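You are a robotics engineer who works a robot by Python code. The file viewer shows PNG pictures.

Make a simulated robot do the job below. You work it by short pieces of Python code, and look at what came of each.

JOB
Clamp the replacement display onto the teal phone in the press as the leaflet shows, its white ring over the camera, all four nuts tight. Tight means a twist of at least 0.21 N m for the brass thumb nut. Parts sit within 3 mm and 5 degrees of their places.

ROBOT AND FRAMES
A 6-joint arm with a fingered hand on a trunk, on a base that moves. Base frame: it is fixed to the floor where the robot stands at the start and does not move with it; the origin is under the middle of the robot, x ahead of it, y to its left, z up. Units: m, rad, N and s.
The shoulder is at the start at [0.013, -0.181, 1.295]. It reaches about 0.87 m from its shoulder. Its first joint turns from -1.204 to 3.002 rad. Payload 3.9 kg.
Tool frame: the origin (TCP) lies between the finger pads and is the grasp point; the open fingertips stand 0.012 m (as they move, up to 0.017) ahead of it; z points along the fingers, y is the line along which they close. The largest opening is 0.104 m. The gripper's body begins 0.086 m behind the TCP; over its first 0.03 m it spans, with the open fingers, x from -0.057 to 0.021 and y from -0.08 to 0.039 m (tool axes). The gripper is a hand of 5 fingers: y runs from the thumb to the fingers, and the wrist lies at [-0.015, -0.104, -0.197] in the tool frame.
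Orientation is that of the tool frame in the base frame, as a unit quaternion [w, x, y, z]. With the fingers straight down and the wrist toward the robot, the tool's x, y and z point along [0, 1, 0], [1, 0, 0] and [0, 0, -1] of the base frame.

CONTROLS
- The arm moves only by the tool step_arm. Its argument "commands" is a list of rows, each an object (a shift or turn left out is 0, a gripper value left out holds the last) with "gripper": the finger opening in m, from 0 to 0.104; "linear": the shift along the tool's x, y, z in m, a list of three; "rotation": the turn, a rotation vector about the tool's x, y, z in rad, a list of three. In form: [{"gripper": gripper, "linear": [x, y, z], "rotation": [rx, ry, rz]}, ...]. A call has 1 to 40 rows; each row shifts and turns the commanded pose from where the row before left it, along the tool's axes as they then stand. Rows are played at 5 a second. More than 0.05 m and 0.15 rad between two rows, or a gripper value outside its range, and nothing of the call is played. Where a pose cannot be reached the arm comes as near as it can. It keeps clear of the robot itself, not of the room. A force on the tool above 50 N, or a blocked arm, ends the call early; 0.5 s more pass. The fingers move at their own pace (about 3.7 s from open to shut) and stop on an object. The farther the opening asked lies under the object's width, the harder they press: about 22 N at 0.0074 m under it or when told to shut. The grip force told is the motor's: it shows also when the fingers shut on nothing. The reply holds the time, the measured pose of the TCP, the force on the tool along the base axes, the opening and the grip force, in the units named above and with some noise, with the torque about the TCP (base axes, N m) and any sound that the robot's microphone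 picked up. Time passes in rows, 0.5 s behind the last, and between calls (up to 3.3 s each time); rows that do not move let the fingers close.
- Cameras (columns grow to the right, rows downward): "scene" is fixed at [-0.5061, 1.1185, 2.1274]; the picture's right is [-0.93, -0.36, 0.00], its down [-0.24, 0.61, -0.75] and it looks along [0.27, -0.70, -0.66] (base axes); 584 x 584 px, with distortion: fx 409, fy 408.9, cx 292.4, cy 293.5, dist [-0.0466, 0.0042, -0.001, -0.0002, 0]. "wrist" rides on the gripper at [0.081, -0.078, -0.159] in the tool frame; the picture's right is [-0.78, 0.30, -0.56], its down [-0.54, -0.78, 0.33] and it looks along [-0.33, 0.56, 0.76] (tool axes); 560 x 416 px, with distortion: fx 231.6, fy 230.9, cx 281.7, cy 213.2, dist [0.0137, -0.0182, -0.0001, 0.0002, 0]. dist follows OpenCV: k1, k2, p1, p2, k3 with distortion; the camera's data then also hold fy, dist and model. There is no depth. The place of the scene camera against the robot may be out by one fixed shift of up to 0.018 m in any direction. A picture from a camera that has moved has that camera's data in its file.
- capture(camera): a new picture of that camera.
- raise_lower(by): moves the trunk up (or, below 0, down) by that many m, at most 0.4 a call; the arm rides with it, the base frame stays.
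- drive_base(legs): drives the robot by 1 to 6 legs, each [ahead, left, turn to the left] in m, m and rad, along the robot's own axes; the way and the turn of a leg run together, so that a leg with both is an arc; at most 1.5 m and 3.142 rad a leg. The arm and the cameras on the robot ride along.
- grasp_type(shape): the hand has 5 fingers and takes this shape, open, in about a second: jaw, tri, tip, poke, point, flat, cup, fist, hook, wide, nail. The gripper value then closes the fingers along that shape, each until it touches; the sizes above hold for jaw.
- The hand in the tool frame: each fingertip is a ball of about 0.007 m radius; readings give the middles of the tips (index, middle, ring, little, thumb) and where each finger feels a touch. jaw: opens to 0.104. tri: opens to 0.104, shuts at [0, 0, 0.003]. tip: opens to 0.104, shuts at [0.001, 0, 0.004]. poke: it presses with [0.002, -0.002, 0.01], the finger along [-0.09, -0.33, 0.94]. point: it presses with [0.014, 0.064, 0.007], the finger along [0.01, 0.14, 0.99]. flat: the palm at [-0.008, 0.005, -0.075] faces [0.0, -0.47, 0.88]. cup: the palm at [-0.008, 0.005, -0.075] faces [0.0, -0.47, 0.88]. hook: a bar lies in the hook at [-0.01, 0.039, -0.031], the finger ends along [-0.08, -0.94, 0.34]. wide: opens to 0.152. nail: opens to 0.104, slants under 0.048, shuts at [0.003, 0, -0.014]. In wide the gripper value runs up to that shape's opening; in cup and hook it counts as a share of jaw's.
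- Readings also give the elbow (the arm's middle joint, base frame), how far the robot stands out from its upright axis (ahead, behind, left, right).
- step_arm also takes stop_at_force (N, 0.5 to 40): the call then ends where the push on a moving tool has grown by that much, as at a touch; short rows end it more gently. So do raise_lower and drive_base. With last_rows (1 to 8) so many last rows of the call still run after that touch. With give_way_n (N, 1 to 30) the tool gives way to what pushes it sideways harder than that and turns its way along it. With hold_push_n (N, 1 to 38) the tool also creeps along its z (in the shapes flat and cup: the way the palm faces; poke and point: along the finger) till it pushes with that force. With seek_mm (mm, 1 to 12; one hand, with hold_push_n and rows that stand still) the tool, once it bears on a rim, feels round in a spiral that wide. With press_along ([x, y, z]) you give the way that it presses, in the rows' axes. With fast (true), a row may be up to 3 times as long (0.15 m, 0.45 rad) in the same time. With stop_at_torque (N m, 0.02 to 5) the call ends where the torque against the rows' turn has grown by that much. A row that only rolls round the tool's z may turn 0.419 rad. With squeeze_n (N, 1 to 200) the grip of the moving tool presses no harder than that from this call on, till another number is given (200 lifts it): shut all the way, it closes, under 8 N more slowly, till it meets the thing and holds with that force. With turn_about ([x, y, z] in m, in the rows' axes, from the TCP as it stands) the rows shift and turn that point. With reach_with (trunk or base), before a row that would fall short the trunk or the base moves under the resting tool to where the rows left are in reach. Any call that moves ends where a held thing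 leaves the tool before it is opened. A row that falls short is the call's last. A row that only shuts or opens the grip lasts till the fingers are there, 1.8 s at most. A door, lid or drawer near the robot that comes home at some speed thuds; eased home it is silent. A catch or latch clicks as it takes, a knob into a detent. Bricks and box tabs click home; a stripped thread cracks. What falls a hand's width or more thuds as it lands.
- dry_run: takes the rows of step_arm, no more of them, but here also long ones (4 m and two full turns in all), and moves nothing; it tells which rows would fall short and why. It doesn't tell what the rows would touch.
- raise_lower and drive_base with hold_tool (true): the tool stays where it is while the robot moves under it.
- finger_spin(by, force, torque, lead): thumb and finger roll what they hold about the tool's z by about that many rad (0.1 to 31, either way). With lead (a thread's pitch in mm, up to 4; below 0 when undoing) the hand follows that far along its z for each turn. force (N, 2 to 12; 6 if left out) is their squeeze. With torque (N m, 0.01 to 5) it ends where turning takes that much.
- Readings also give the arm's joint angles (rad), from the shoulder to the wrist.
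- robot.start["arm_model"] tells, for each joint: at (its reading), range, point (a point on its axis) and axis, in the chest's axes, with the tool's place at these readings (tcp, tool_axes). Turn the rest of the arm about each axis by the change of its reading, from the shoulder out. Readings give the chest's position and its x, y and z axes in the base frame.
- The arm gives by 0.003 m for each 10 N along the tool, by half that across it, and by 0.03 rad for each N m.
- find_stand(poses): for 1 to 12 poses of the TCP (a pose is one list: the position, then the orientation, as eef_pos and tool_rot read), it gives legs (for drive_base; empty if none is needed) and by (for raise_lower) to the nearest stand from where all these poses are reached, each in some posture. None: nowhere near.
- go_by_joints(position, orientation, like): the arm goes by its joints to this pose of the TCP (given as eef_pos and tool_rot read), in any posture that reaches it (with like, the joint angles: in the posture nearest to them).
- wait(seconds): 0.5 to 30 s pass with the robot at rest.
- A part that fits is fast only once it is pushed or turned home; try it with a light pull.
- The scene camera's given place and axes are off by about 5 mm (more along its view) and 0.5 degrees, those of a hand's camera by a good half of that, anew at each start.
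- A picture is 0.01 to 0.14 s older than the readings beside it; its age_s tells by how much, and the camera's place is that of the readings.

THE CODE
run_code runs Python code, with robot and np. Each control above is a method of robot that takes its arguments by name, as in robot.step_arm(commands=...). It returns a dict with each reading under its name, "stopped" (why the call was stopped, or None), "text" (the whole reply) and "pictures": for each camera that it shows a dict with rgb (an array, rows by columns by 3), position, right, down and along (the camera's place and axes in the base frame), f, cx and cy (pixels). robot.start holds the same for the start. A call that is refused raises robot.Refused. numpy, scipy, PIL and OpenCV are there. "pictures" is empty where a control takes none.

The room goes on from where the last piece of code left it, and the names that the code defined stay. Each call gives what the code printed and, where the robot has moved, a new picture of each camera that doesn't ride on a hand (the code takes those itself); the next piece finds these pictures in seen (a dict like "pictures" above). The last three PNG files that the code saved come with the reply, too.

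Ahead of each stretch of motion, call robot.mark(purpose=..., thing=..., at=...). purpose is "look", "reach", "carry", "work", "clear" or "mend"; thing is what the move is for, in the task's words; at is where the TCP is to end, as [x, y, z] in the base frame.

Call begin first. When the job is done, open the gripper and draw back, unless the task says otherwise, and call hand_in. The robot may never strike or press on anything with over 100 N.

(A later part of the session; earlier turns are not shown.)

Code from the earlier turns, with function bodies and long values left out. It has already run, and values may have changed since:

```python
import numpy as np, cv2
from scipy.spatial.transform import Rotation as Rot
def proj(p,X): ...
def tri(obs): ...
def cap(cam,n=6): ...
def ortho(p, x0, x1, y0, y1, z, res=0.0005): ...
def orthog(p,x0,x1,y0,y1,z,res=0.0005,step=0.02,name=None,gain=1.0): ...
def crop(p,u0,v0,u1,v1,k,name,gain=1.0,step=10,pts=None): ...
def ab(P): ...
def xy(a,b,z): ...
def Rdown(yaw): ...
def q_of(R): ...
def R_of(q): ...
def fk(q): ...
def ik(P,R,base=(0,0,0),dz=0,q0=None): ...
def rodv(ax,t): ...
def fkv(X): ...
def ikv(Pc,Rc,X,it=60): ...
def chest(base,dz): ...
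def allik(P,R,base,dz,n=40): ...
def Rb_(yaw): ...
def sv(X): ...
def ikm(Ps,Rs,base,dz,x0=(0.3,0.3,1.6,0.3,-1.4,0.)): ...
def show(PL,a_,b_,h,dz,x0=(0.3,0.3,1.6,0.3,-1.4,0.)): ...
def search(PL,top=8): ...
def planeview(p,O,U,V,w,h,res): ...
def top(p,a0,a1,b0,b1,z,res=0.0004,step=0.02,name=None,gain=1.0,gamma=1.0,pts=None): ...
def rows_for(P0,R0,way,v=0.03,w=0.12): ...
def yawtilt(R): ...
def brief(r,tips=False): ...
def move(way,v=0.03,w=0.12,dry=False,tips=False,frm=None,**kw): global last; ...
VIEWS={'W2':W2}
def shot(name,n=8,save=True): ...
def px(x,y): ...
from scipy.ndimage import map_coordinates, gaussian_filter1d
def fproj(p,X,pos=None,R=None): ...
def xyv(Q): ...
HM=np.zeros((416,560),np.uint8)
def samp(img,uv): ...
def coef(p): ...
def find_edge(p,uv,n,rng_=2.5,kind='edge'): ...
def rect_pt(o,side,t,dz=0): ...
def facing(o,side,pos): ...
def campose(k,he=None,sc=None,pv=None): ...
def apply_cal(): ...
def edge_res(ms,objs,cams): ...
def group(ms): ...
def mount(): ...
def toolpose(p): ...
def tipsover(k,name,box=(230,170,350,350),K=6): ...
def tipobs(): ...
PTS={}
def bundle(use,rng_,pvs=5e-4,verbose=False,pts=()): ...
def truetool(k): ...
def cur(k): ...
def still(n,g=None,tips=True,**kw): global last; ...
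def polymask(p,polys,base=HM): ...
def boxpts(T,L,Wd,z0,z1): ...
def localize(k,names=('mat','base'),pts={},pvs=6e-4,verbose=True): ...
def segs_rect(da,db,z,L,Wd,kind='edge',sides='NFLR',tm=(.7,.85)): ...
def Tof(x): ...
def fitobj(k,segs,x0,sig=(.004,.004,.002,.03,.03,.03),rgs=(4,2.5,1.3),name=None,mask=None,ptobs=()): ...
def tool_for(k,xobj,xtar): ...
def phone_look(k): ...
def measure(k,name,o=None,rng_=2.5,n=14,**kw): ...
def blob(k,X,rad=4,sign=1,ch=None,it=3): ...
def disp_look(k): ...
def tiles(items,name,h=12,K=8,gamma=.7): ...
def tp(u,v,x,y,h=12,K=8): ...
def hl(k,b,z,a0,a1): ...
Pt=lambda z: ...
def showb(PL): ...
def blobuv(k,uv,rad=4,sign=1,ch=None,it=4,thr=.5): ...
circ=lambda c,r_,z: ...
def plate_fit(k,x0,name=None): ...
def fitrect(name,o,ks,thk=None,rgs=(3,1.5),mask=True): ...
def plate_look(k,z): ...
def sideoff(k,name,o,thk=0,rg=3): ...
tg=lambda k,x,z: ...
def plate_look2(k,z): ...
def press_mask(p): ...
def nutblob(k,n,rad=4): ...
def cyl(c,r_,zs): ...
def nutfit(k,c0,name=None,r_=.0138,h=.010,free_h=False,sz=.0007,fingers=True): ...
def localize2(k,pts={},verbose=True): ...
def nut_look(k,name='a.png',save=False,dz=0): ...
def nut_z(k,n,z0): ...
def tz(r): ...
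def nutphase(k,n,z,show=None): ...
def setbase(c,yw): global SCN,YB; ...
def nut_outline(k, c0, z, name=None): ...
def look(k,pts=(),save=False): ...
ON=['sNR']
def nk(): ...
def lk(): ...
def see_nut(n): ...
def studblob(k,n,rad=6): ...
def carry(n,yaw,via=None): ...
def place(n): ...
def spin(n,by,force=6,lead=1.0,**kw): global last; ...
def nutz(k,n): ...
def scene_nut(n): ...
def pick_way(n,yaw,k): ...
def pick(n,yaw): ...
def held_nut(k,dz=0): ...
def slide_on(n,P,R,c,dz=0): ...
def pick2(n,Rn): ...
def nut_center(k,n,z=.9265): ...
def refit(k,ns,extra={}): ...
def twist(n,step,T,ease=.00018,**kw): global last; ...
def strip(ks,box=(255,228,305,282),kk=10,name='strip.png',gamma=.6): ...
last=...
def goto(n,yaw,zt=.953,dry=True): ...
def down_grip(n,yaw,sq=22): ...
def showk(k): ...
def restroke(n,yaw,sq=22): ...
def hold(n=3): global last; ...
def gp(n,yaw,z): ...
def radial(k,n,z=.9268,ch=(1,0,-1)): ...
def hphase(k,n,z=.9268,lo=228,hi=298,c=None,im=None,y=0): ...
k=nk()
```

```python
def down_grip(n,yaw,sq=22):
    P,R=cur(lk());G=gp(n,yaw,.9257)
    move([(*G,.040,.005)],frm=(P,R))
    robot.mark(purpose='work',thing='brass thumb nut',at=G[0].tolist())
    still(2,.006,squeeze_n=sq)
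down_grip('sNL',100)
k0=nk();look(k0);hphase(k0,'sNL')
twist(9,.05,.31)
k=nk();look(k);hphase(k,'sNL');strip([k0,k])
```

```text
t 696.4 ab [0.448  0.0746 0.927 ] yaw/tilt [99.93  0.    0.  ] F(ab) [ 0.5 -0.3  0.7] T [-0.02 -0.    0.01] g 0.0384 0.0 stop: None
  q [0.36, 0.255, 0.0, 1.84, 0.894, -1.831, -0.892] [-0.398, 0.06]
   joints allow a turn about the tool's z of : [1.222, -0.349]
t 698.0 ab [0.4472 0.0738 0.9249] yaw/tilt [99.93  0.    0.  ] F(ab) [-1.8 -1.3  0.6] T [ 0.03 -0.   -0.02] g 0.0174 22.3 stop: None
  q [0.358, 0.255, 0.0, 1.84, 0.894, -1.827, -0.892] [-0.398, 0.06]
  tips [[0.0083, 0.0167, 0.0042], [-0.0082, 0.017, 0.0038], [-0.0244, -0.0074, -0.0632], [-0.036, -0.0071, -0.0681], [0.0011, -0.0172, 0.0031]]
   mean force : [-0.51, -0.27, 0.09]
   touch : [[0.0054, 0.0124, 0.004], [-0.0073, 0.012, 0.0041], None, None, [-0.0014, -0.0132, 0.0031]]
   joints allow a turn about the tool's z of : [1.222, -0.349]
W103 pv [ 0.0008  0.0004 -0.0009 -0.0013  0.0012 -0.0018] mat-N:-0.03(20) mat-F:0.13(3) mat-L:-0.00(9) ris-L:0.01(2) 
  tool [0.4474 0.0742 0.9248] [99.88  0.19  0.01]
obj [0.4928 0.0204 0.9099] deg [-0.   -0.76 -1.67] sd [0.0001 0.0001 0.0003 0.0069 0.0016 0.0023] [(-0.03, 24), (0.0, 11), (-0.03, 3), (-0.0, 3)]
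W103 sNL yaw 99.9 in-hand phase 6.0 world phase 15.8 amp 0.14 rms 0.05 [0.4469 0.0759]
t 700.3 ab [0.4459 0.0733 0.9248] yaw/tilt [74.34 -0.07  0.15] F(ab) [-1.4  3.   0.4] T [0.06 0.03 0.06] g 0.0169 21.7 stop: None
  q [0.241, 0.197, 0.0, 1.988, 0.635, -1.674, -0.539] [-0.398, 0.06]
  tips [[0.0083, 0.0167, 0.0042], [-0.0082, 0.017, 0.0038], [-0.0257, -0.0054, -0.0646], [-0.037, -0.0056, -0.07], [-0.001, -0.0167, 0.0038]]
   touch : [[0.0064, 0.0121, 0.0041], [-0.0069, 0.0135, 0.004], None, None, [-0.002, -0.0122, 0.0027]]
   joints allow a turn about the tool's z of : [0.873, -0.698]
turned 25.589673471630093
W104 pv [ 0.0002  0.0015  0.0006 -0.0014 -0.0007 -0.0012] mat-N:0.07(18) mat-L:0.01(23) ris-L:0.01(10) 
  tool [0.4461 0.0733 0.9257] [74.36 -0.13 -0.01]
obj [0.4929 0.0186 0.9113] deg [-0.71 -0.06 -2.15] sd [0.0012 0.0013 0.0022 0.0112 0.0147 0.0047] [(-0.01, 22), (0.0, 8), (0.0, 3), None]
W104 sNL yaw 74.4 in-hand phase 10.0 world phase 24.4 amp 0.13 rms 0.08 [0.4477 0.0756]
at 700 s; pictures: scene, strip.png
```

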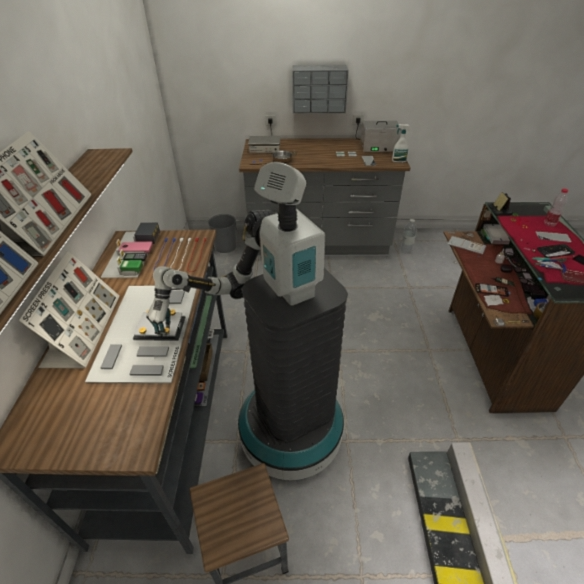

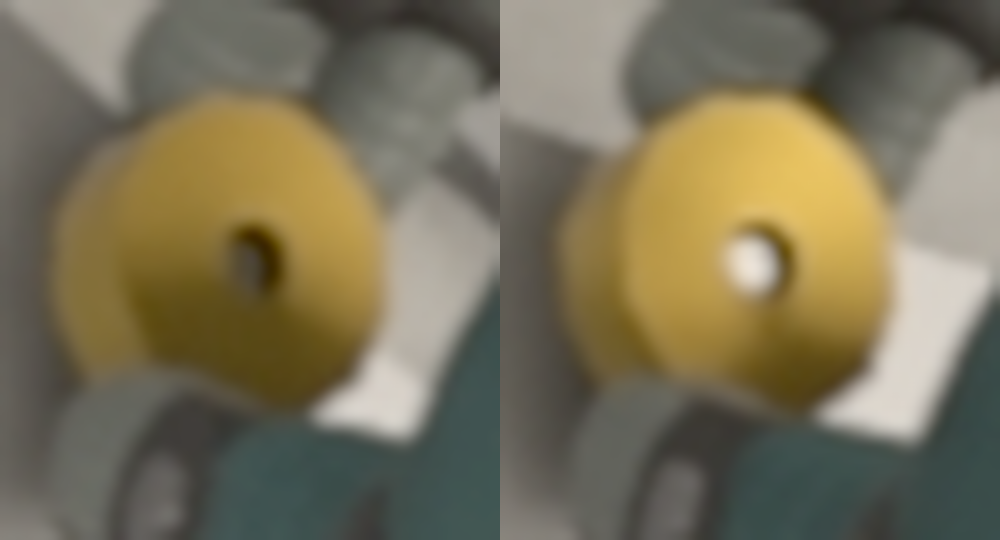

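```python
twist(14,.053,.25)
k=nk();look(k,save=True);hphase(k,'sNL')
if last['ft_torque'][2]>.22: hold(2)
```

```text
t 705.6 ab [0.445  0.0745 0.9255] yaw/tilt [32.03 -0.26  0.22] F(ab) [-2.4  2.6  0.2] T [0.06 0.03 0.25] g 0.0165 22.0 stop: None
  q [0.171, -0.113, 0.0, 2.035, -0.066, -1.552, -0.087] [-0.398, 0.06]
  tips [[0.0083, 0.0136, 0.0044], [-0.0085, 0.0173, 0.0041], [-0.0245, -0.0053, -0.0659], [-0.037, -0.0056, -0.07], [-0.001, -0.0167, 0.0038]]
   touch : [[0.007, 0.0109, 0.004], [-0.0063, 0.0134, 0.0038], None, None, [-0.0007, -0.0124, 0.0029]]
   joints allow a turn about the tool's z of : [0.0, -1.571]
turned 42.31590795750142
W105 pv [ 0.0009  0.0007  0.     -0.0007 -0.0011 -0.0017] mat-N:-0.05(12) mat-F:-0.20(10) mat-L:-0.08(30) ris-F:0.18(30) ris-L:0.05(30) 
  tool [0.4452 0.0749 0.9265] [32.07 -0.45  0.22]
obj [0.4927 0.0174 0.9031] deg [-6.1   4.85 -5.05] sd [0.0002 0.0002 0.0005 0.0067 0.0056 0.003 ] [(-0.0, 17), None, (0.23, 9), (-0.0, 6)]
W105 sNL yaw 32.1 in-hand phase 20.3 world phase 22.4 amp 0.05 rms 0.13 [0.4482 0.0747]
Tz [0.25, 0.23, 0.26] mean 0.247 F [-2.1  2.6  0.3]
at 707 s; pictures: scene, W105.png
```

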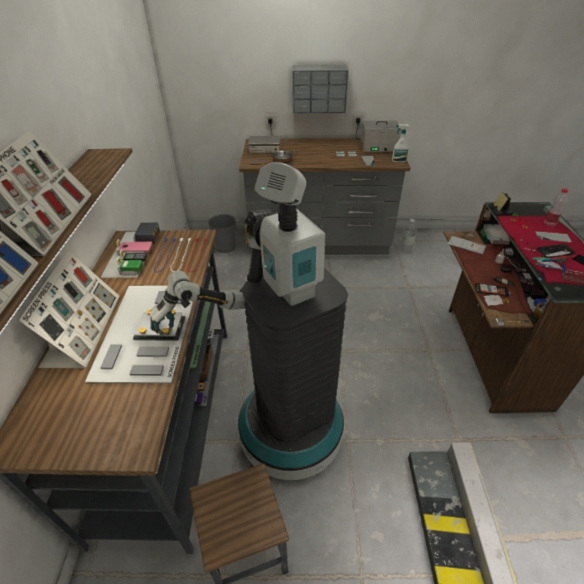

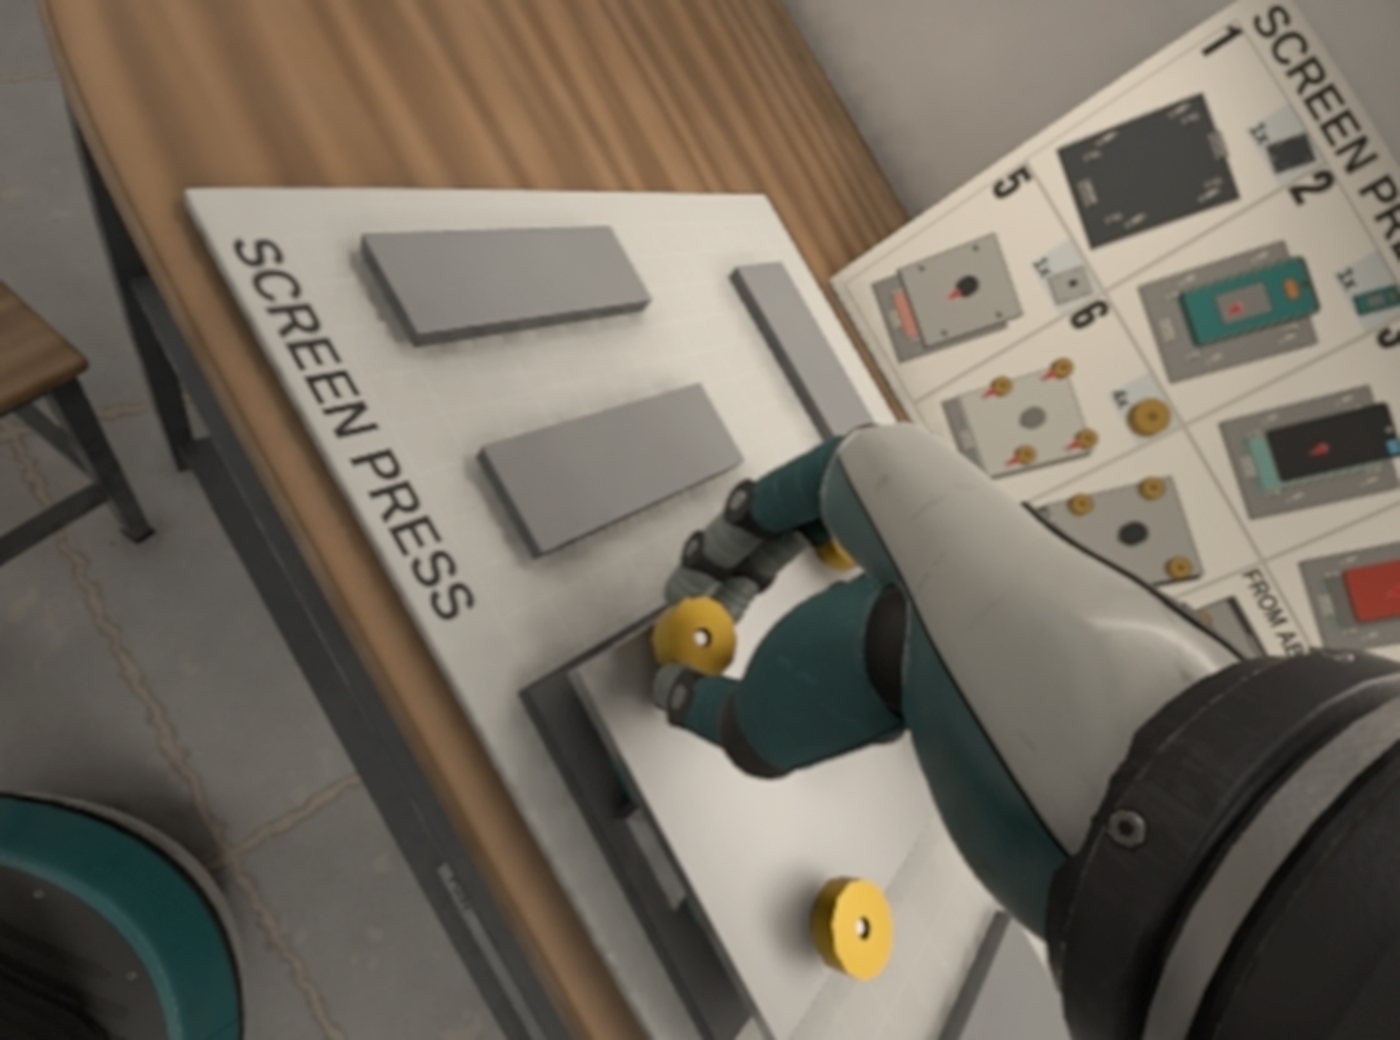

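```python
def restroke(n,yaw,sq=22):
    P,R=cur(lk());G=gp(n,yaw,.9257)
    rows=rows_for(P,R,[(*G,.036)],.03,.145);t=robot.dry_run(commands=rows)['text'];assert t.startswith('every row'),t
    robot.mark(purpose='work',thing='brass thumb nut',at=G[0].tolist())
    still(1,.036,tips=False)
    move([(*G,.036)],frm=(P,R),w=.145)
    still(2,.006,squeeze_n=sq)
restroke('sNL',90)
k0=nk();look(k0);hphase(k0,'sNL')
twist(20,.05,.32)
k=nk();look(k);hphase(k,'sNL');strip([k0,k]);hold(2)
```

```text
t 708.0 ab [0.4468 0.0743 0.9261] yaw/tilt [31.56 -0.34  0.13] F(ab) [-0.4  0.9 -0.7] T [-0.01  0.   -0.02] g 0.0375 0.1 stop: None
  q [0.171, -0.115, 0.0, 2.035, -0.075, -1.552, -0.086] [-0.398, 0.06]
   mean force : [-0.89, 0.52, -0.51]
   joints allow a turn about the tool's z of : [0.0, -1.571]
t 709.9 ab [0.4488 0.0744 0.9243] yaw/tilt [89.7   0.45 -0.09] F(ab) [ 0.5  0.2 -0.5] T [ 0.01 -0.02 -0.04] g 0.0366 0.1 stop: None
  q [0.311, 0.243, 0.0, 1.901, 0.803, -1.752, -0.754] [-0.398, 0.06]
   joints allow a turn about the tool's z of : [1.047, -0.524]
t 711.3 ab [0.4491 0.0745 0.9247] yaw/tilt [89.59  0.34 -0.07] F(ab) [-0.  -0.3 -0.5] T [-0.01  0.   -0.05] g 0.0175 22.3 stop: None
  q [0.309, 0.243, 0.0, 1.902, 0.805, -1.751, -0.75] [-0.398, 0.06]
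  tips [[0.0103, 0.0161, 0.0042], [-0.009, 0.0153, 0.003], [-0.0249, -0.0068, -0.0612], [-0.0364, -0.0086, -0.0672], [0.0009, -0.0164, 0.0027]]
   mean force : [-0.54, -0.35, 0.34]
   touch : [[0.0079, 0.0121, 0.0041], [-0.0063, 0.0123, 0.0043], None, None, [0.0002, -0.0125, 0.0025]]
   joints allow a turn about the tool's z of : [1.047, -0.524]
W106 pv [-0.0002  0.0003 -0.0001 -0.0004 -0.0005 -0.0009] mat-N:-0.05(19) mat-F:0.02(2) mat-L:0.00(13) 
  tool [0.4494 0.0741 0.9246] [89.66  0.32 -0.12]
obj [0.4926 0.0187 0.9119] deg [-0.2   0.26 -1.72] sd [0.0008 0.0016 0.0019 0.0066 0.0153 0.0031] [(0.02, 22), (-0.03, 14), (0.02, 3), None]
W106 sNL yaw 89.7 in-hand phase 24.9 world phase 24.6 amp 0.21 rms 0.14 [0.4474 0.0762]
t 718.0 ab [0.4512 0.07   0.9246] yaw/tilt [41.54  0.4  -0.42] F(ab) [ 2.8 -3.3 -0.4] T [ 0.07 -0.03  0.29] g 0.0156 22.0 stop: stopped in row 18: the torque grew by the amount asked; the commanded pose is now the measured one
  q [0.176, -0.024, 0.0, 2.044, 0.099, -1.573, -0.192] [-0.398, 0.06]
  tips [[0.011, 0.0172, 0.0041], [-0.0093, 0.01, 0.0032], [-0.0244, -0.0039, -0.0651], [-0.0373, -0.0063, -0.0714], [-0.0001, -0.0164, 0.0015]]
   touch : [[0.008, 0.0141, 0.0039], [-0.0041, 0.0075, 0.0023], None, None, [0.0021, -0.0117, 0.0018]]
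   joints allow a turn about the tool's z of : [0.175, -1.396]
   stopped in row 18 : the torque grew by the amount asked; the commanded pose is now the measured one
turned 48.0514227021754
W107 pv [ 0.0005  0.0012 -0.0001 -0.0017 -0.0021 -0.0012] mat-N:-0.07(12) mat-F:-0.25(7) mat-L:-0.05(30) ris-F:0.20(20) ris-L:0.10(30) 
  tool [0.4502 0.0695 0.9261] [41.6  0.4 -0.4]
obj [0.4924 0.0181 0.9076] deg [-2.57  2.63 -3.18] sd [0.0005 0.0001 0.0006 0.0079 0.012  0.0031] [(-0.0, 17), None, (-0.0, 9), (0.01, 8)]
W107 sNL yaw 41.6 in-hand phase 3.2 world phase 14.8 amp 0.50 rms 0.71 [0.4509 0.0756]
Tz [0.29, 0.3, 0.29] mean 0.293 F [ 2.1 -3.2  0.1]
at 719 s; pictures: scene, strip.png
```

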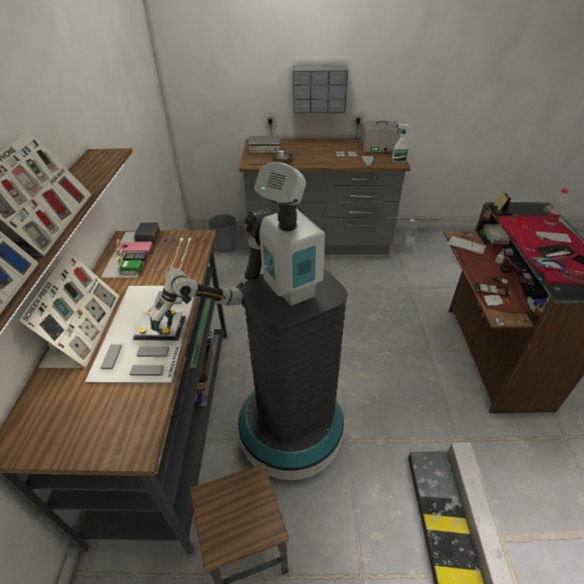

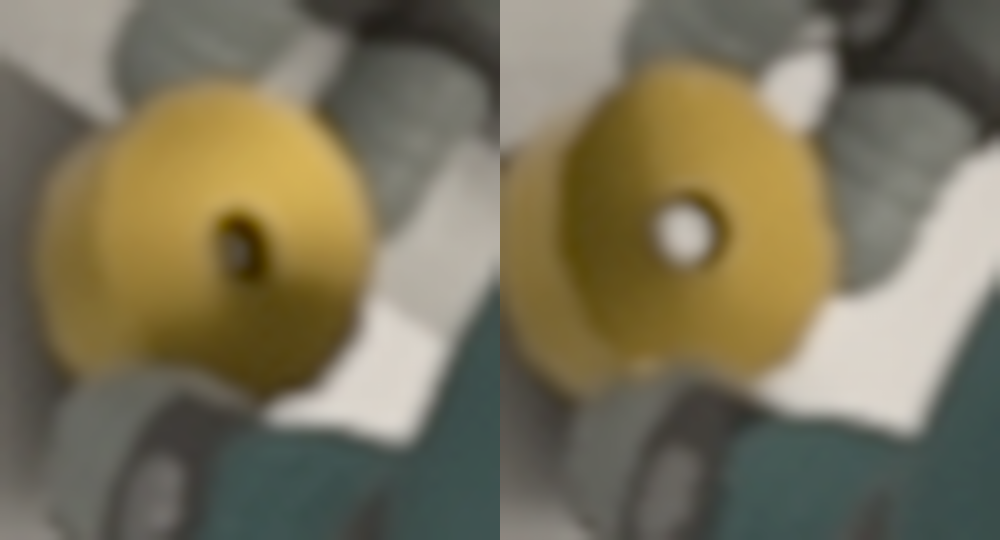

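```python
goto('sFR',70,zt=.958);x=refit(lk(),ON)
```

```text
17 every row is in reach
t 721.4 ab [0.4508 0.0699 0.9246] yaw/tilt [42.01  0.35 -0.1 ] F(ab) [-0.   0.5  0.2] T [ 0.   -0.02  0.05] g 0.0452 0.0 stop: None
  q [0.175, -0.014, 0.0, 2.046, 0.115, -1.573, -0.192] [-0.398, 0.06]
   mean force : [0.88, -0.51, 0.14]
   joints allow a turn about the tool's z of : [0.175, -1.396]
t 724.3 ab [ 0.5383 -0.0349  0.941 ] yaw/tilt [69.53 -0.17  0.19] F(ab) [0.5 0.  0.1] T [0.03 0.01 0.03] g 0.0452 0.1 stop: None
  q [0.297, 0.641, 0.0, 1.775, 1.021, -1.456, -0.51] [-0.398, 0.06]
   joints allow a turn about the tool's z of : [2.443, -0.873]
W108 pv [-0.0003  0.0009 -0.0017 -0.0009 -0.0012 -0.0007] mat-N:-0.16(21) mat-F:0.04(13) mat-L:0.15(29) ris-N:-0.05(30) ris-F:0.20(30) ris-L:0.00(30) 
  tool [ 0.5386 -0.0365  0.9418] [69.41 -0.13  0.19]
obj [0.4925 0.0179 0.9112] deg [ 0.85 -0.24 -2.06] sd [0.0001 0.0001 0.0002 0.0026 0.0034 0.0011] [(-0.01, 24), (-0.07, 8), (-0.06, 11), (-0.0, 17)]
sFR [ 0.5399 -0.0359] nut in tool [-0.001   0.0009  0.0203]
W108 press [ 0.4937  0.0198 -0.0338] res mm [ 0.01  0.15 -0.13 -0.18  0.09 -0.12  0.03  0.14 -0.  ]
at 724 s; pictures: scene, W108.png
```

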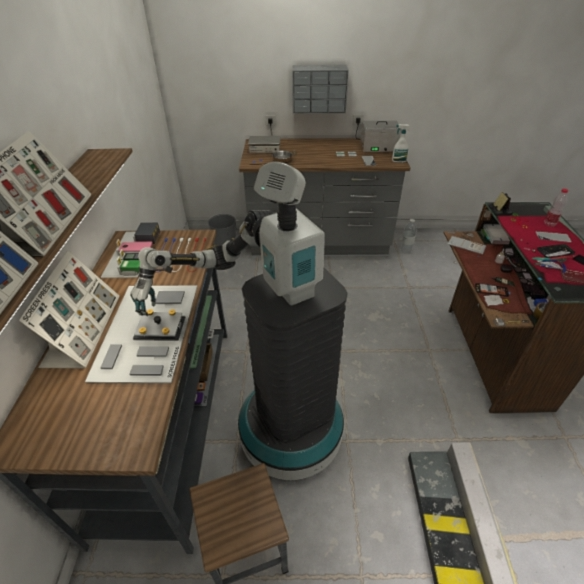

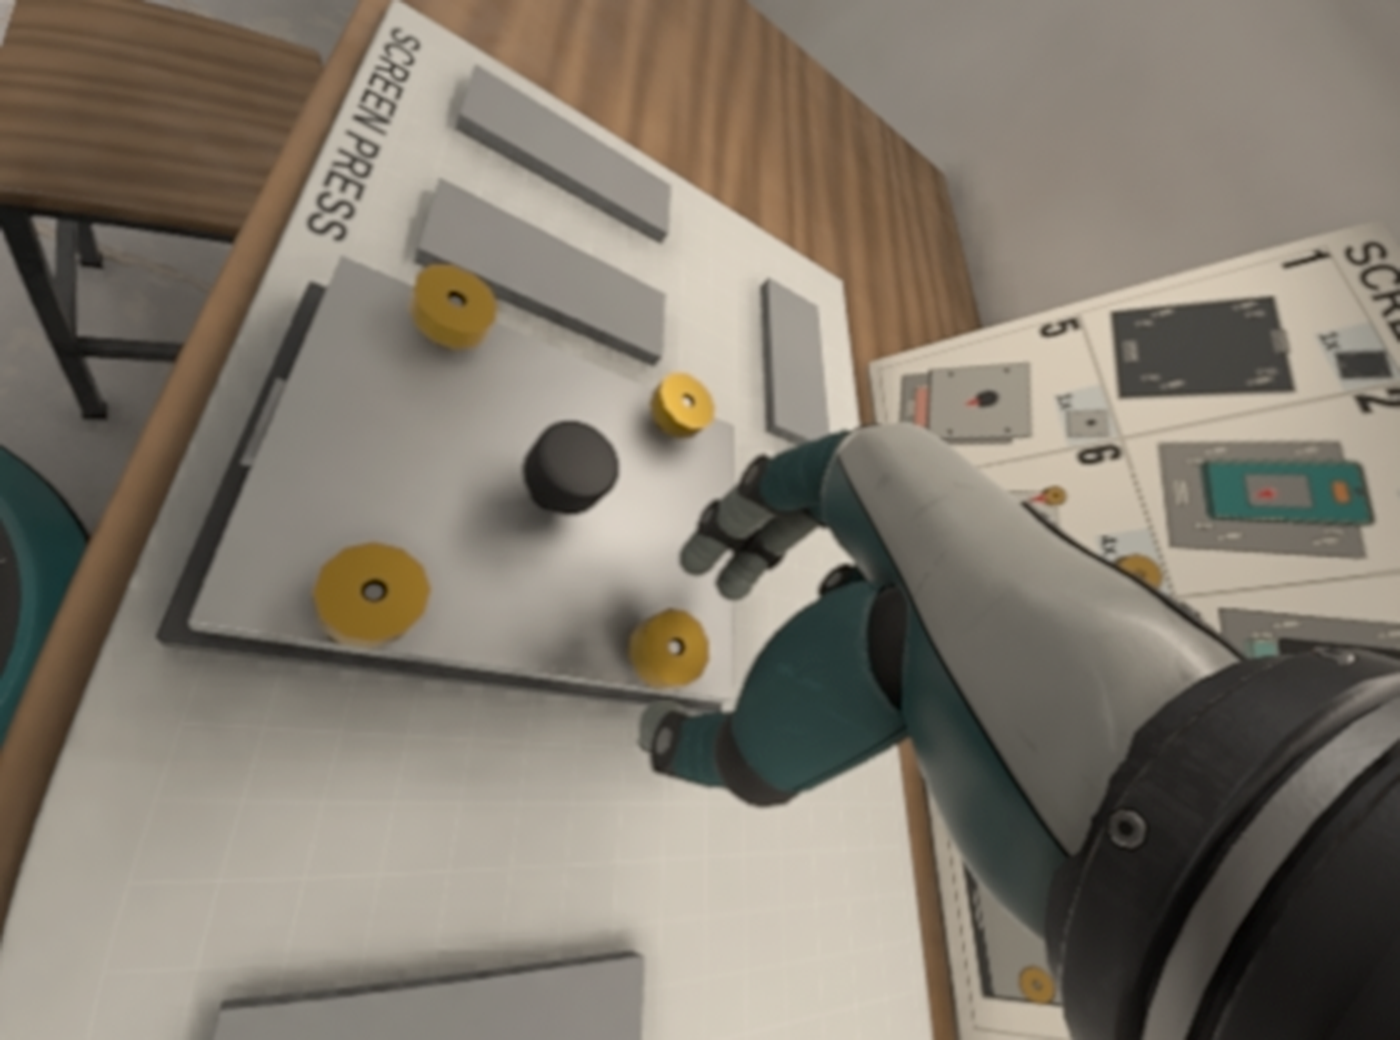

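```python
hphase(lk(),'sFR')
down_grip('sFR',70)
k0=nk();look(k0);hphase(k0,'sFR')
twist(7,.05,.32)
k=nk();look(k);hphase(k,'sFR');strip([k0,k]);hold(1)
```

```text
W108 sFR yaw 69.4 in-hand phase 6.7 world phase 16.1 amp 0.15 rms 0.04 [ 0.54   -0.0357]
t 725.7 ab [ 0.5405 -0.0377  0.9266] yaw/tilt [70.33  0.32 -0.12] F(ab) [ 1.3 -0.2 -0.2] T [-0.01 -0.01  0.  ] g 0.0395 0.0 stop: None
  q [0.288, 0.618, 0.0, 1.742, 1.002, -1.44, -0.56] [-0.398, 0.06]
   joints allow a turn about the tool's z of : [2.618, -0.873]
t 727.3 ab [ 0.5407 -0.0375  0.9267] yaw/tilt [70.33  0.36 -0.01] F(ab) [-0.5 -0.2 -0.2] T [ 0.03 -0.02 -0.02] g 0.0172 15.3 stop: None
  q [0.29, 0.618, 0.0, 1.742, 1.004, -1.44, -0.562] [-0.398, 0.06]
  tips [[0.0093, 0.0155, 0.0037], [-0.0078, 0.0164, 0.0036], [-0.0245, -0.0064, -0.0629], [-0.0357, -0.0067, -0.0681], [0.0008, -0.0184, 0.0025]]
   mean force : [-0.14, 0.27, 0.19]
   touch : [[0.0065, 0.0117, 0.0041], [-0.0046, 0.0127, 0.0036], None, None, [-0.0007, -0.0127, 0.0027]]
   joints allow a turn about the tool's z of : [2.618, -0.873]
W109 pv [ 0.0002  0.0009 -0.0012 -0.0013 -0.0015 -0.    ] mat-N:-0.20(19) mat-F:-0.00(10) mat-L:0.15(27) ris-N:-0.04(29) ris-F:0.31(30) ris-L:-0.01(30) 
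  tool [ 0.5396 -0.0366  0.926 ] [70.34  0.31 -0.14]
obj [0.492  0.0183 0.9096] deg [ 1.97 -0.66 -2.31] sd [0.0001 0.0001 0.0002 0.0028 0.003  0.0012] [(-0.03, 24), (0.03, 5), (0.03, 9), (-0.05, 17)]
W109 sFR yaw 70.3 in-hand phase 4.0 world phase 14.3 amp 0.16 rms 0.10 [ 0.5398 -0.0356]
t 729.8 ab [ 0.54   -0.0359  0.9245] yaw/tilt [50.2   0.31  0.08] F(ab) [-1.7 -0.5  1.7] T [-0.01  0.    0.02] g 0.0186 16.6 stop: None
  q [0.208, 0.564, 0.0, 1.85, 0.737, -1.361, -0.194] [-0.398, 0.06]
  tips [[0.0106, 0.0151, 0.0034], [-0.0091, 0.0148, 0.0044], [-0.0253, -0.0046, -0.0656], [-0.0367, -0.0061, -0.0694], [0.0008, -0.0184, 0.0025]]
   touch : [[0.0058, 0.0118, 0.004], [-0.006, 0.0121, 0.0047], None, None, [-0.0005, -0.0126, 0.0027]]
   joints allow a turn about the tool's z of : [2.269, -1.222]
turned 20.135993977815616
W110 pv [ 0.0007  0.0016 -0.0004 -0.0012 -0.001   0.    ] mat-N:-0.04(17) mat-F:-0.03(15) mat-L:0.08(19) ris-N:-0.05(30) ris-F:0.32(30) ris-L:0.03(30) 
  tool [ 0.5395 -0.0365  0.9254] [50.28  0.25 -0.01]
obj [0.493  0.0191 0.9143] deg [-3.1   0.27 -1.65] sd [0.0001 0.0001 0.0003 0.0053 0.0029 0.001 ] [(-0.03, 24), (0.1, 11), (0.04, 12), (-0.03, 9)]
W110 sFR yaw 50.3 in-hand phase 6.2 world phase 26.5 amp 0.59 rms 0.48 [ 0.54   -0.0364]
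Tz [0.02, 0.01] mean 0.015 F [-1.7 -0.2  1.6]
at 730 s; pictures: scene, strip.png
```

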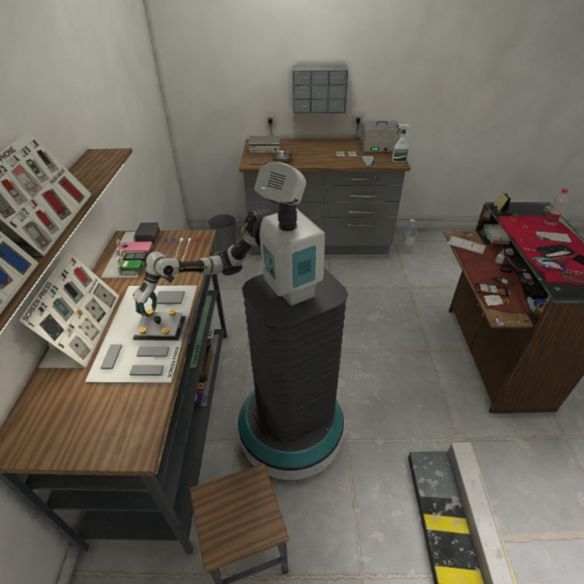

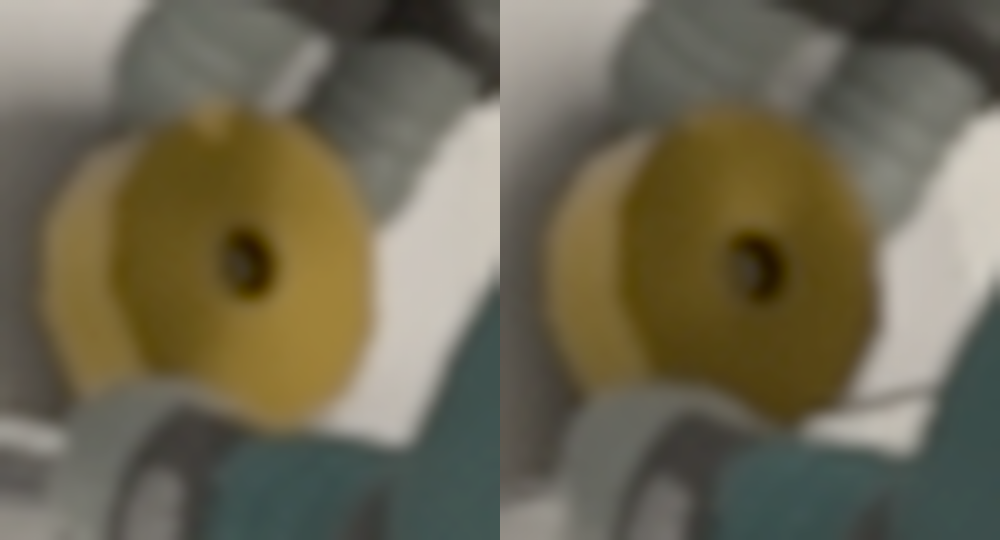

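```python
LOG=[]
def twist(n,step,T,ease=.00018,g=0.0,**kw):
    global last
    R0=R_of(last['tool_rot']);y0=yawtilt(R0)[0]
    F=np.array(last.get('mean force',last['wrist_force']),float);F[2]=0
    d=F*ease if np.linalg.norm(F)>1.5 else F*0
    rows=[];R=R0
    for i in range(n):
        rows.append({'rotation':[0,0,step],'linear':(R.T@d/3 if i<3 else d*0).tolist(),'gripper':g});R=R@Rot.from_rotvec([0,0,step]).as_matrix()
    last=robot.step_arm(commands=rows,stop_at_torque=T,**kw)
    print('t',last['time_s'],'yaw %.1f'%yawtilt(R_of(last['tool_rot']))[0],'Tz',last['ft_torque'][2],'F',ab(last['wrist_force']).round(1),'grip',last['gripper_force'],'stop',last['stopped'],[l for l in last['text'].split('\n') if 'sound' in l or 'heard' in l])
import io,contextlib
def qlook(n,hi=292):
    k=nk()
    with contextlib.redirect_stdout(io.StringIO()):
        p=shot(k,save=False);apply_cal();press_mask(p);localize(k,('mat','ris'),pts={});p['mask']=HM
    P,R=cur(k);print('   nut in tool',(R.T@(xy(*PTS[n][:2],.9215)-P)).round(4),end=' ');hphase(k,n,hi=hi);return k
def steps(n,target,ymin,rows=5,step=.05):
    while yawtilt(R_of(last['tool_rot']))[0]-np.degrees(rows*step)>ymin:
        T=last['ft_torque'][2]
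        twist(rows,step,max(.05,target-T));k=qlook(n);LOG.append((n,k,last['ft_torque'][2]))
        if last['stopped'] or last['ft_torque'][2]>target-.03 or np.linalg.norm(last['wrist_force'])>7: break
steps('sFR',.31,-36)
```

```text
t 731.9 yaw 36.1 Tz 0.13 F [-1.9  2.8  1.1] grip 22.1 stop None []
   nut in tool [-0.0009  0.0008  0.0035] W111 sFR yaw 36.2 in-hand phase 14.6 world phase 20.8 amp 0.12 rms 0.07 [ 0.54   -0.0356]
t 733.3 yaw 21.8 Tz 0.23 F [-1.3 -0.7  1. ] grip 21.8 stop None []
   nut in tool [-0.0012  0.0009  0.0033] W112 sFR yaw 22.0 in-hand phase 13.7 world phase 5.7 amp 0.15 rms 0.09 [ 0.5399 -0.0354]
t 735.0 yaw 7.7 Tz 0.21 F [ 1.3 -3.4  1.2] grip 21.9 stop None []
   nut in tool [-0.0006  0.001   0.004 ] W113 sFR yaw 7.8 in-hand phase 23.0 world phase 0.8 amp 0.15 rms 0.07 [ 0.54   -0.0354]
t 736.4 yaw -0.4 Tz 0.29 F [ 1.3 -4.2 -0.2] grip 22.2 stop stopped in row 4: the torque grew by the amount asked; the commanded pose is now the measured one []
   nut in tool [0.0007 0.0008 0.0039] W114 sFR yaw -0.4 in-hand phase 28.8 world phase 28.4 amp 0.19 rms 0.10 [ 0.54   -0.0352]
at 736 s; pictures: scene
```

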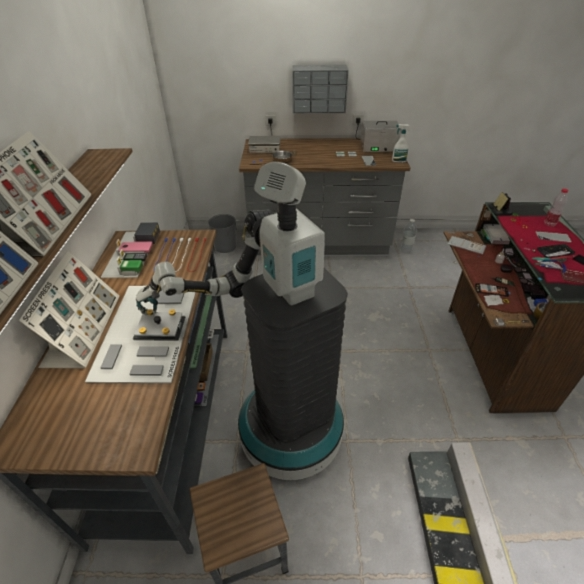

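```python
def wphase(k,n,z=.9268):
    p=VIEWS[k];c=nut_outline(k,PTS[n],z)[:2];cam=ab(p['position']);a0=np.arctan2(c[1]-cam[1],c[0]-cam[0]);ths=a0+np.radians(np.arange(-85,86,1.5));rr=np.arange(.011,.0168,.00004);C=coef(p);out=[]
    uv=fproj(p,xyv(cyl(PTS[n],.016,[z])))
    if uv.min()<3 or uv[:,0].max()>556 or uv[:,1].max()>412 or HM[uv[:,1].astype(int),uv[:,0].astype(int)].any(): return None
    for t in ths:
        pr=samp(C,fproj(p,xyv(np.c_[c[0]+rr*np.cos(t),c[1]+rr*np.sin(t),rr*0+z])))[:,2];g=gaussian_filter1d(pr,8,order=1);i=g.argmax()
        if 10<i<len(rr)-10 and g[i]>.3: out.append((t,rr[i]*1000))
    t,r_=np.array(out).T;M=np.c_[[np.cos(12*t),np.sin(12*t)]+[((t-a0)/2)**j for j in range(5)]].T;w=np.ones(len(t))
    for _ in range(5):
        co=np.linalg.lstsq(M*w[:,None],r_*w,rcond=None)[0];e=r_-M@co;w=1/np.sqrt(1+(e/.1)**2)
    return np.degrees(np.arctan2(co[1],co[0]))/12%30,np.hypot(*co[:2]),e.std()
def phases(ks):
    for k_ in ks:
        s_=k_+' t%.0f'%VIEWS[k_]['r']['time_s']
        for n in ['sFR','sNR','sFL','sNL']:
            try: o=wphase(k_,n)
            except Exception as e: o=None
            s_+='  %s %s'%(n,'%5.1f(%.2f/%.2f)'%o if o else ' '*16)
        print(s_)
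phases(['W%d'%i for i in range(79,115)])
```

```text
W79 t614  sFR   0.6(0.16/0.06)  sNR   6.1(0.12/0.08)  sFL  19.7(0.18/0.06)  sNL                 
W80 t618  sFR  29.7(0.19/0.18)  sNR   4.0(0.17/0.16)  sFL  24.1(0.07/0.06)  sNL  15.9(0.17/0.07)
W81 t622  sFR                   sNR   4.6(0.15/0.06)  sFL  18.5(0.13/0.07)  sNL  14.4(0.10/0.64)
W82 t623  sFR                   sNR   4.8(0.15/0.05)  sFL  21.0(0.14/0.08)  sNL  15.1(0.19/0.16)
W83 t626  sFR                   sNR   5.1(0.17/0.04)  sFL  21.0(0.11/0.05)  sNL  15.5(0.17/0.04)
W84 t628  sFR                   sNR                   sFL  22.7(0.11/0.46)  sNL                 
W85 t630  sFR                   sNR                   sFL  18.9(0.16/0.38)  sNL                 
W86 t638  sFR                   sNR   6.0(0.13/0.08)  sFL                   sNL  21.8(0.16/0.64)
W87 t640  sFR                   sNR                   sFL                   sNL  20.2(0.11/0.68)
W88 t643  sFR                   sNR                   sFL  21.6(0.07/0.10)  sNL  11.2(0.01/0.11)
W89 t645  sFR                   sNR                   sFL  18.9(0.13/0.12)  sNL  17.1(0.14/0.30)
W90 t654  sFR                   sNR                   sFL  20.6(0.16/0.15)  sNL  15.3(0.08/0.10)
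W91 t660  sFR                   sNR                   sFL  21.9(0.11/0.17)  sNL  16.8(0.17/0.63)
W92 t662  sFR                   sNR                   sFL  19.3(0.17/0.15)  sNL  15.8(0.14/0.60)
W93 t669  sFR                   sNR                   sFL  20.3(0.10/0.05)  sNL  15.5(0.18/0.05)
W94 t672  sFR                   sNR                   sFL                   sNL  15.6(0.14/0.05)
W95 t673  sFR                   sNR                   sFL                   sNL  16.5(0.16/0.04)
W96 t679  sFR                   sNR                   sFL                   sNL                 
W97 t682  sFR                   sNR                   sFL                   sNL                 
W98 t683  sFR                   sNR                   sFL                   sNL                 
W99 t685  sFR                   sNR                   sFL                   sNL  16.8(0.16/0.06)
W100 t687  sFR                   sNR                   sFL                   sNL  15.7(0.16/0.06)
W101 t688  sFR                   sNR                   sFL   2.0(0.09/0.68)  sNL  16.9(0.14/0.06)
W102 t695  sFR                   sNR                   sFL                   sNL  16.1(0.16/0.09)
W103 t698  sFR                   sNR                   sFL                   sNL                 
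W104 t700  sFR                   sNR                   sFL                   sNL                 
W105 t706  sFR                   sNR  16.7(0.10/0.17)  sFL                   sNL                 
W106 t711  sFR                   sNR                   sFL                   sNL                 
W107 t718  sFR                   sNR  14.4(0.14/0.20)  sFL                   sNL  17.1(0.29/1.15)
W108 t724  sFR  15.5(0.17/0.06)  sNR  12.0(0.17/0.04)  sFL   7.8(0.08/0.10)  sNL  27.3(0.23/1.20)
W109 t727  sFR                   sNR  12.0(0.18/0.05)  sFL   6.2(0.12/0.10)  sNL  14.2(0.33/0.98)
W110 t730  sFR                   sNR  12.6(0.15/0.04)  sFL   6.3(0.10/0.08)  sNL  13.9(0.20/0.68)
W111 t732  sFR                   sNR  12.0(0.16/0.05)  sFL   5.9(0.15/0.07)  sNL  16.5(0.16/0.04)
W112 t733  sFR                   sNR  11.9(0.16/0.04)  sFL   6.9(0.12/0.05)  sNL  16.0(0.18/0.04)
W113 t735  sFR                   sNR                   sFL   8.1(0.13/0.08)  sNL                 
W114 t736  sFR                   sNR                   sFL   6.8(0.11/0.07)  sNL
at 736 s; pictures: none, as the robot has not moved
```

```python
NM=['sFR','sNR','sFL','sNL'];SG=np.array([[1,1,-1],[1,-1,-1],[1,1,1],[1,-1,1]],float)
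def loads(Pm,th):
    # Pm (N,9): logK,logk,ra,rb,o1..o4,spare ; th (N,4) degrees -> torques (N,4)
    K=np.exp(Pm[:,0:1]);kk=np.exp(Pm[:,1:2]);Sg=SG[None]*np.c_[np.ones(len(Pm)),Pm[:,2],Pm[:,3]][:,None,:];d=th+Pm[:,4:8]
    x=(d@SG)/4*np.array([.8,.8,.8])
    def E(x): 
        p=np.maximum(d-x@SG.T,0);u=np.maximum(np.einsum('nij,nj->ni',Sg,x),0);return (kk*p*p).sum(1)+(K/4*u*u).sum(1)
    for it in range(9):
        p=d-x@SG.T;u=np.einsum('nij,nj->ni',Sg,x);wp=kk*(p>0);wu=K/4*(u>0)
        g=-(wp*p)@SG+np.einsum('ni,nij->nj',wu*u,Sg);H=np.einsum('ni,ij,ik->njk',wp,SG,SG)+np.einsum('ni,nij,nik->njk',wu,Sg,Sg)+1e-6*np.eye(3)
        dx=-np.linalg.solve(H,g[...,None])[...,0];al=np.array([1,.5,.2,.05]);es=np.array([E(x+a*dx) for a in al]);x=x+al[es.argmin(0)][:,None]*dx
    return kk*np.maximum(d-x@SG.T,0)
# rows: theta of FR,NR,FL,NL, which, T, sigma, NL-ambiguous
DAT=[([15,0,0,0],0,.18,.035,0),([33,0,0,0],0,.24,.035,0),([44,0,0,0],0,.25,.03,0),
     ([45,34,0,0],1,.03,.03,0),([45,79,0,0],1,.0,.025,0),([45,118,0,0],1,.12,.03,0),([45,146,0,0],1,.28,.03,0),
     ([45,144,16,0],2,.10,.03,0),([45,144,65,0],2,.237,.035,0),([45,144,90,0],2,.26,.04,0),([45,144,100,0],2,.31,.05,0),
     ([45,144,103,22],3,.06,.03,0),([45,144,103,53],3,.247,.035,0),([45,144,103,60],3,.30,.035,1),
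     ([65,144,103,60],0,.015,.03,1),([70,144,103,60],0,.13,.04,1),([85,144,103,60],0,.23,.035,1),([90,144,103,60],0,.21,.04,1),([92,144,103,60],0,.29,.04,1)]
def thof(Pm,th,amb): 
    t=np.tile(np.array(th,float),(len(Pm),1));t[:,3]+=30*amb*(Pm[:,8]>0);return t
def logp(Pm):
    n=len(Pm);T=loads(np.tile(Pm,(len(DAT),1)),np.vstack([thof(Pm,d[0],d[4]) for d in DAT])).reshape(len(DAT),n,4)
    l=0
    for j,d in enumerate(DAT):
        e=(T[j,:,d[1]]-d[2])/abs(d[3])
        if d[3]<0: e=np.minimum(e,0)
        l=l-.5*e**2
    l+=-.5*(((Pm[:,0]-np.log(.008))/1)**2+((Pm[:,1]-np.log(.02))/1.2)**2+((Pm[:,2]-1.3)/.25)**2+((Pm[:,3]-.56)/.1)**2+(((Pm[:,4:8]-50)/150)**2).sum(1)+Pm[:,8]**2)
    return l
rng=np.random.default_rng(0)
def demc(Pm,n):
    l=logp(Pm);N=len(Pm)
    for it in range(n):
        Q=Pm+(Pm[rng.permutation(N)]-Pm[rng.permutation(N)])*rng.choice([.1,.3,.5,1.],(N,1))+rng.normal(size=Pm.shape)*1e-3;lq=logp(Q);a=np.log(rng.random(N))<lq-l;Pm[a]=Q[a];l[a]=lq[a]
        if it%40==20 and it<n*.6:
            bad=l<np.median(l)-8;j=rng.choice(np.where(~bad)[0],bad.sum());Pm[bad]=Pm[j];l[bad]=l[j]
    return Pm,l
import time;t0=time.time()
ENS=np.array([np.log(.008),np.log(.02),1.3,.56,70,-40,60,60,0])+rng.normal(size=(120,9))*np.array([.4,.5,.2,.1,30,30,30,30,1])
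ENS,l=demc(ENS,500);print(time.time()-t0,np.median(l),l.max())
print('K,k',np.exp(ENS[:,:2]).mean(0),np.exp(ENS[:,:2]).std(0),ENS[:,2:].mean(0).round(2),ENS[:,2:].std(0).round(2),'amb',(ENS[:,8]>0).mean())
for d in DAT:
    T=loads(ENS,thof(ENS,d[0],d[4]));print(d[:3],T.mean(0).round(2),T.std(0).round(2))
```

```text
9.451117515563965 -18.576166712991558 -15.655273010556646
K,k [0.0041 0.0563] [0.001  0.0632] [  1.52   0.61   0.67  11.65 149.87 258.1    0.35] [ 0.17  0.09 34.87 38.94 58.1  62.16  0.83] amb 0.7583333333333333
([15, 0, 0, 0], 0, 0.18) [0.18 0.   0.   0.32] [0.02 0.   0.   0.03]
([33, 0, 0, 0], 0, 0.24) [0.2  0.   0.   0.34] [0.02 0.   0.   0.03]
([44, 0, 0, 0], 0, 0.25) [0.22 0.   0.   0.34] [0.02 0.   0.   0.03]
([45, 34, 0, 0], 1, 0.03) [0.22 0.   0.   0.34] [0.02 0.   0.   0.03]
([45, 79, 0, 0], 1, 0.0) [0.18 0.05 0.   0.34] [0.02 0.02 0.   0.03]
([45, 118, 0, 0], 1, 0.12) [0.1  0.14 0.   0.33] [0.02 0.02 0.   0.03]
([45, 146, 0, 0], 1, 0.28) [0.01 0.25 0.06 0.27] [0.02 0.02 0.04 0.04]
([45, 144, 16, 0], 2, 0.1) [0.01 0.27 0.1  0.24] [0.01 0.02 0.04 0.03]
([45, 144, 65, 0], 2, 0.237) [0.   0.31 0.25 0.14] [0.   0.02 0.02 0.02]
([45, 144, 90, 0], 2, 0.26) [0.   0.33 0.32 0.09] [0.   0.02 0.02 0.02]
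([45, 144, 100, 0], 2, 0.31) [0.   0.34 0.35 0.07] [0.   0.03 0.03 0.02]
([45, 144, 103, 22], 3, 0.06) [0.   0.34 0.31 0.12] [0.   0.02 0.02 0.02]
([45, 144, 103, 53], 3, 0.247) [0.   0.33 0.25 0.19] [0.   0.02 0.02 0.02]
([45, 144, 103, 60], 3, 0.3) [0.   0.32 0.2  0.26] [0.01 0.03 0.03 0.03]
([65, 144, 103, 60], 0, 0.015) [0.05 0.28 0.16 0.3 ] [0.03 0.04 0.04 0.04]
([70, 144, 103, 60], 0, 0.13) [0.11 0.22 0.1  0.35] [0.03 0.04 0.05 0.04]
([85, 144, 103, 60], 0, 0.23) [0.22 0.12 0.02 0.44] [0.02 0.04 0.04 0.04]
([90, 144, 103, 60], 0, 0.21) [0.24 0.1  0.01 0.46] [0.02 0.03 0.03 0.03]
([92, 144, 103, 60], 0, 0.29) [0.25 0.1  0.01 0.46] [0.02 0.03 0.02 0.03]
at 736 s; pictures: none, as the robot has not moved
```

```python
def tighten(Pm,th,i,T):
    lo=np.zeros(len(Pm));hi=lo+256
    for _ in range(9):
        m=(lo+hi)/2;t=th.copy();t[:,i]+=m;b=loads(Pm,t)[:,i]>T;hi=np.where(b,m,hi);lo=np.where(b,lo,m)
    t=th.copy();t[:,i]+=lo;return t
def plan(Pm,th,first=None,depth=6,Ts=(.24,.28,.32),beam=14,prev=None):
    st=[((),th)]
    for dpt in range(depth):
        nx=[]
        for seq,t in st:
            for i in range(4):
                if (seq and seq[-1][0]==i) or (not seq and i==prev): continue
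                for T in Ts:
                    t2=tighten(Pm,t,i,T);L=loads(Pm,t2);nx.append((seq+((i,T),),t2,L))
        b=sorted(nx,key=lambda z:-z[2].min(1).mean());c=sorted(nx,key=lambda z:-z[2].sum(1).mean())
        for z in b[:2]: print([(NM[i],T) for i,T in z[0]],z[2].mean(0).round(2),z[2].std(0).round(2),'min %.3f'%z[2].min(1).mean(),(z[1]-th).mean(0).round())
        st=[(z[0],z[1]) for z in b[:beam//2]+c[:beam//2]]
t0=time.time();plan(ENS[:30],thof(ENS[:30],[92,144,103,60],1),depth=7,beam=10);print(time.time()-t0)
```

```text
[('sNR', 0.24)] [0.12 0.24 0.11 0.36] [0.03 0.   0.02 0.03] min 0.099 [ 0. 22.  0.  0.]
[('sNR', 0.28)] [0.08 0.27 0.15 0.32] [0.03 0.01 0.02 0.03] min 0.080 [ 0. 26.  0.  0.]
[('sFL', 0.32), ('sFR', 0.24)] [0.23 0.14 0.13 0.37] [0.01 0.03 0.03 0.03] min 0.123 [31.  0. 48.  0.]
[('sFR', 0.32), ('sFL', 0.24)] [0.12 0.25 0.24 0.27] [0.02 0.02 0.01 0.03] min 0.118 [24.  0. 51.  0.]
[('sFR', 0.32), ('sFL', 0.24), ('sNL', 0.32)] [0.16 0.21 0.19 0.31] [0.03 0.03 0.02 0.01] min 0.153 [24.  0. 51.  4.]
[('sFL', 0.32), ('sFR', 0.24), ('sNR', 0.24)] [0.14 0.23 0.21 0.29] [0.03 0.01 0.02 0.04] min 0.142 [31.  8. 48.  0.]
[('sFL', 0.32), ('sFR', 0.24), ('sFL', 0.24), ('sNL', 0.32)] [0.18 0.2  0.19 0.32] [0.03 0.03 0.03 0.01] min 0.163 [31.  0. 57.  3.]
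[('sNR', 0.32), ('sFL', 0.32), ('sFR', 0.32), ('sNR', 0.24)] [0.18 0.24 0.18 0.33] [0.03 0.01 0.02 0.04] min 0.159 [57. 43. 37.  0.]
[('sNR', 0.32), ('sFR', 0.32), ('sFL', 0.32), ('sFR', 0.32), ('sNR', 0.24)] [0.19 0.23 0.2  0.32] [0.04 0.01 0.03 0.03] min 0.179 [68. 41. 50.  0.]
[('sNR', 0.32), ('sFR', 0.32), ('sFL', 0.32), ('sFR', 0.32), ('sNR', 0.24)] [0.19 0.23 0.2  0.32] [0.04 0.01 0.03 0.03] min 0.179 [68. 41. 50.  0.]
[('sNR', 0.32), ('sFL', 0.32), ('sFR', 0.32), ('sFL', 0.32), ('sFR', 0.32), ('sNR', 0.24)] [0.2  0.23 0.23 0.31] [0.04 0.01 0.03 0.03] min 0.189 [75. 40. 59.  0.]
[('sNR', 0.32), ('sFR', 0.32), ('sFL', 0.32), ('sFR', 0.32), ('sFL', 0.32), ('sNL', 0.32)] [0.2  0.22 0.22 0.32] [0.04 0.03 0.04 0.01] min 0.184 [68. 31. 68.  8.]
[('sNR', 0.32), ('sFR', 0.32), ('sFL', 0.32), ('sFR', 0.32), ('sFL', 0.32), ('sFR', 0.32), ('sNR', 0.24)] [0.2  0.23 0.24 0.3 ] [0.04 0.01 0.04 0.04] min 0.195 [83. 40. 68.  0.]
[('sNR', 0.32), ('sFR', 0.32), ('sFL', 0.32), ('sFR', 0.32), ('sFL', 0.32), ('sFR', 0.32), ('sNR', 0.24)] [0.2  0.23 0.24 0.3 ] [0.04 0.01 0.04 0.04] min 0.195 [83. 40. 68.  0.]
5.597161293029785
at 736 s; pictures: none, as the robot has not moved
```

```python
twist(6,.05,.08);k=qlook('sFR');print(last['fingertips'],last['touch'])
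```

```text
t 738.1 yaw -10.1 Tz 0.34 F [ 0.4 -4.  -0.1] grip 21.6 stop stopped in row 5: the torque grew by the amount asked; the commanded pose is now the measured one []
   nut in tool [ 0.0045 -0.0001  0.0032] W115 sFR yaw -10.0 in-hand phase 10.1 world phase 0.1 amp 0.50 rms 0.83 [ 0.5413 -0.0373]
[[0.0079, 0.0158, 0.0043], [-0.0105, 0.0107, 0.0017], [-0.025, -0.0055, -0.066], [-0.0372, -0.0054, -0.0702], [-0.0019, -0.0171, 0.0036]] [[0.0061, 0.0129, 0.0038], [-0.0061, 0.0091, 0.0022], None, None, [-0.0003, -0.0127, 0.0037]]
at 738 s; pictures: scene
```

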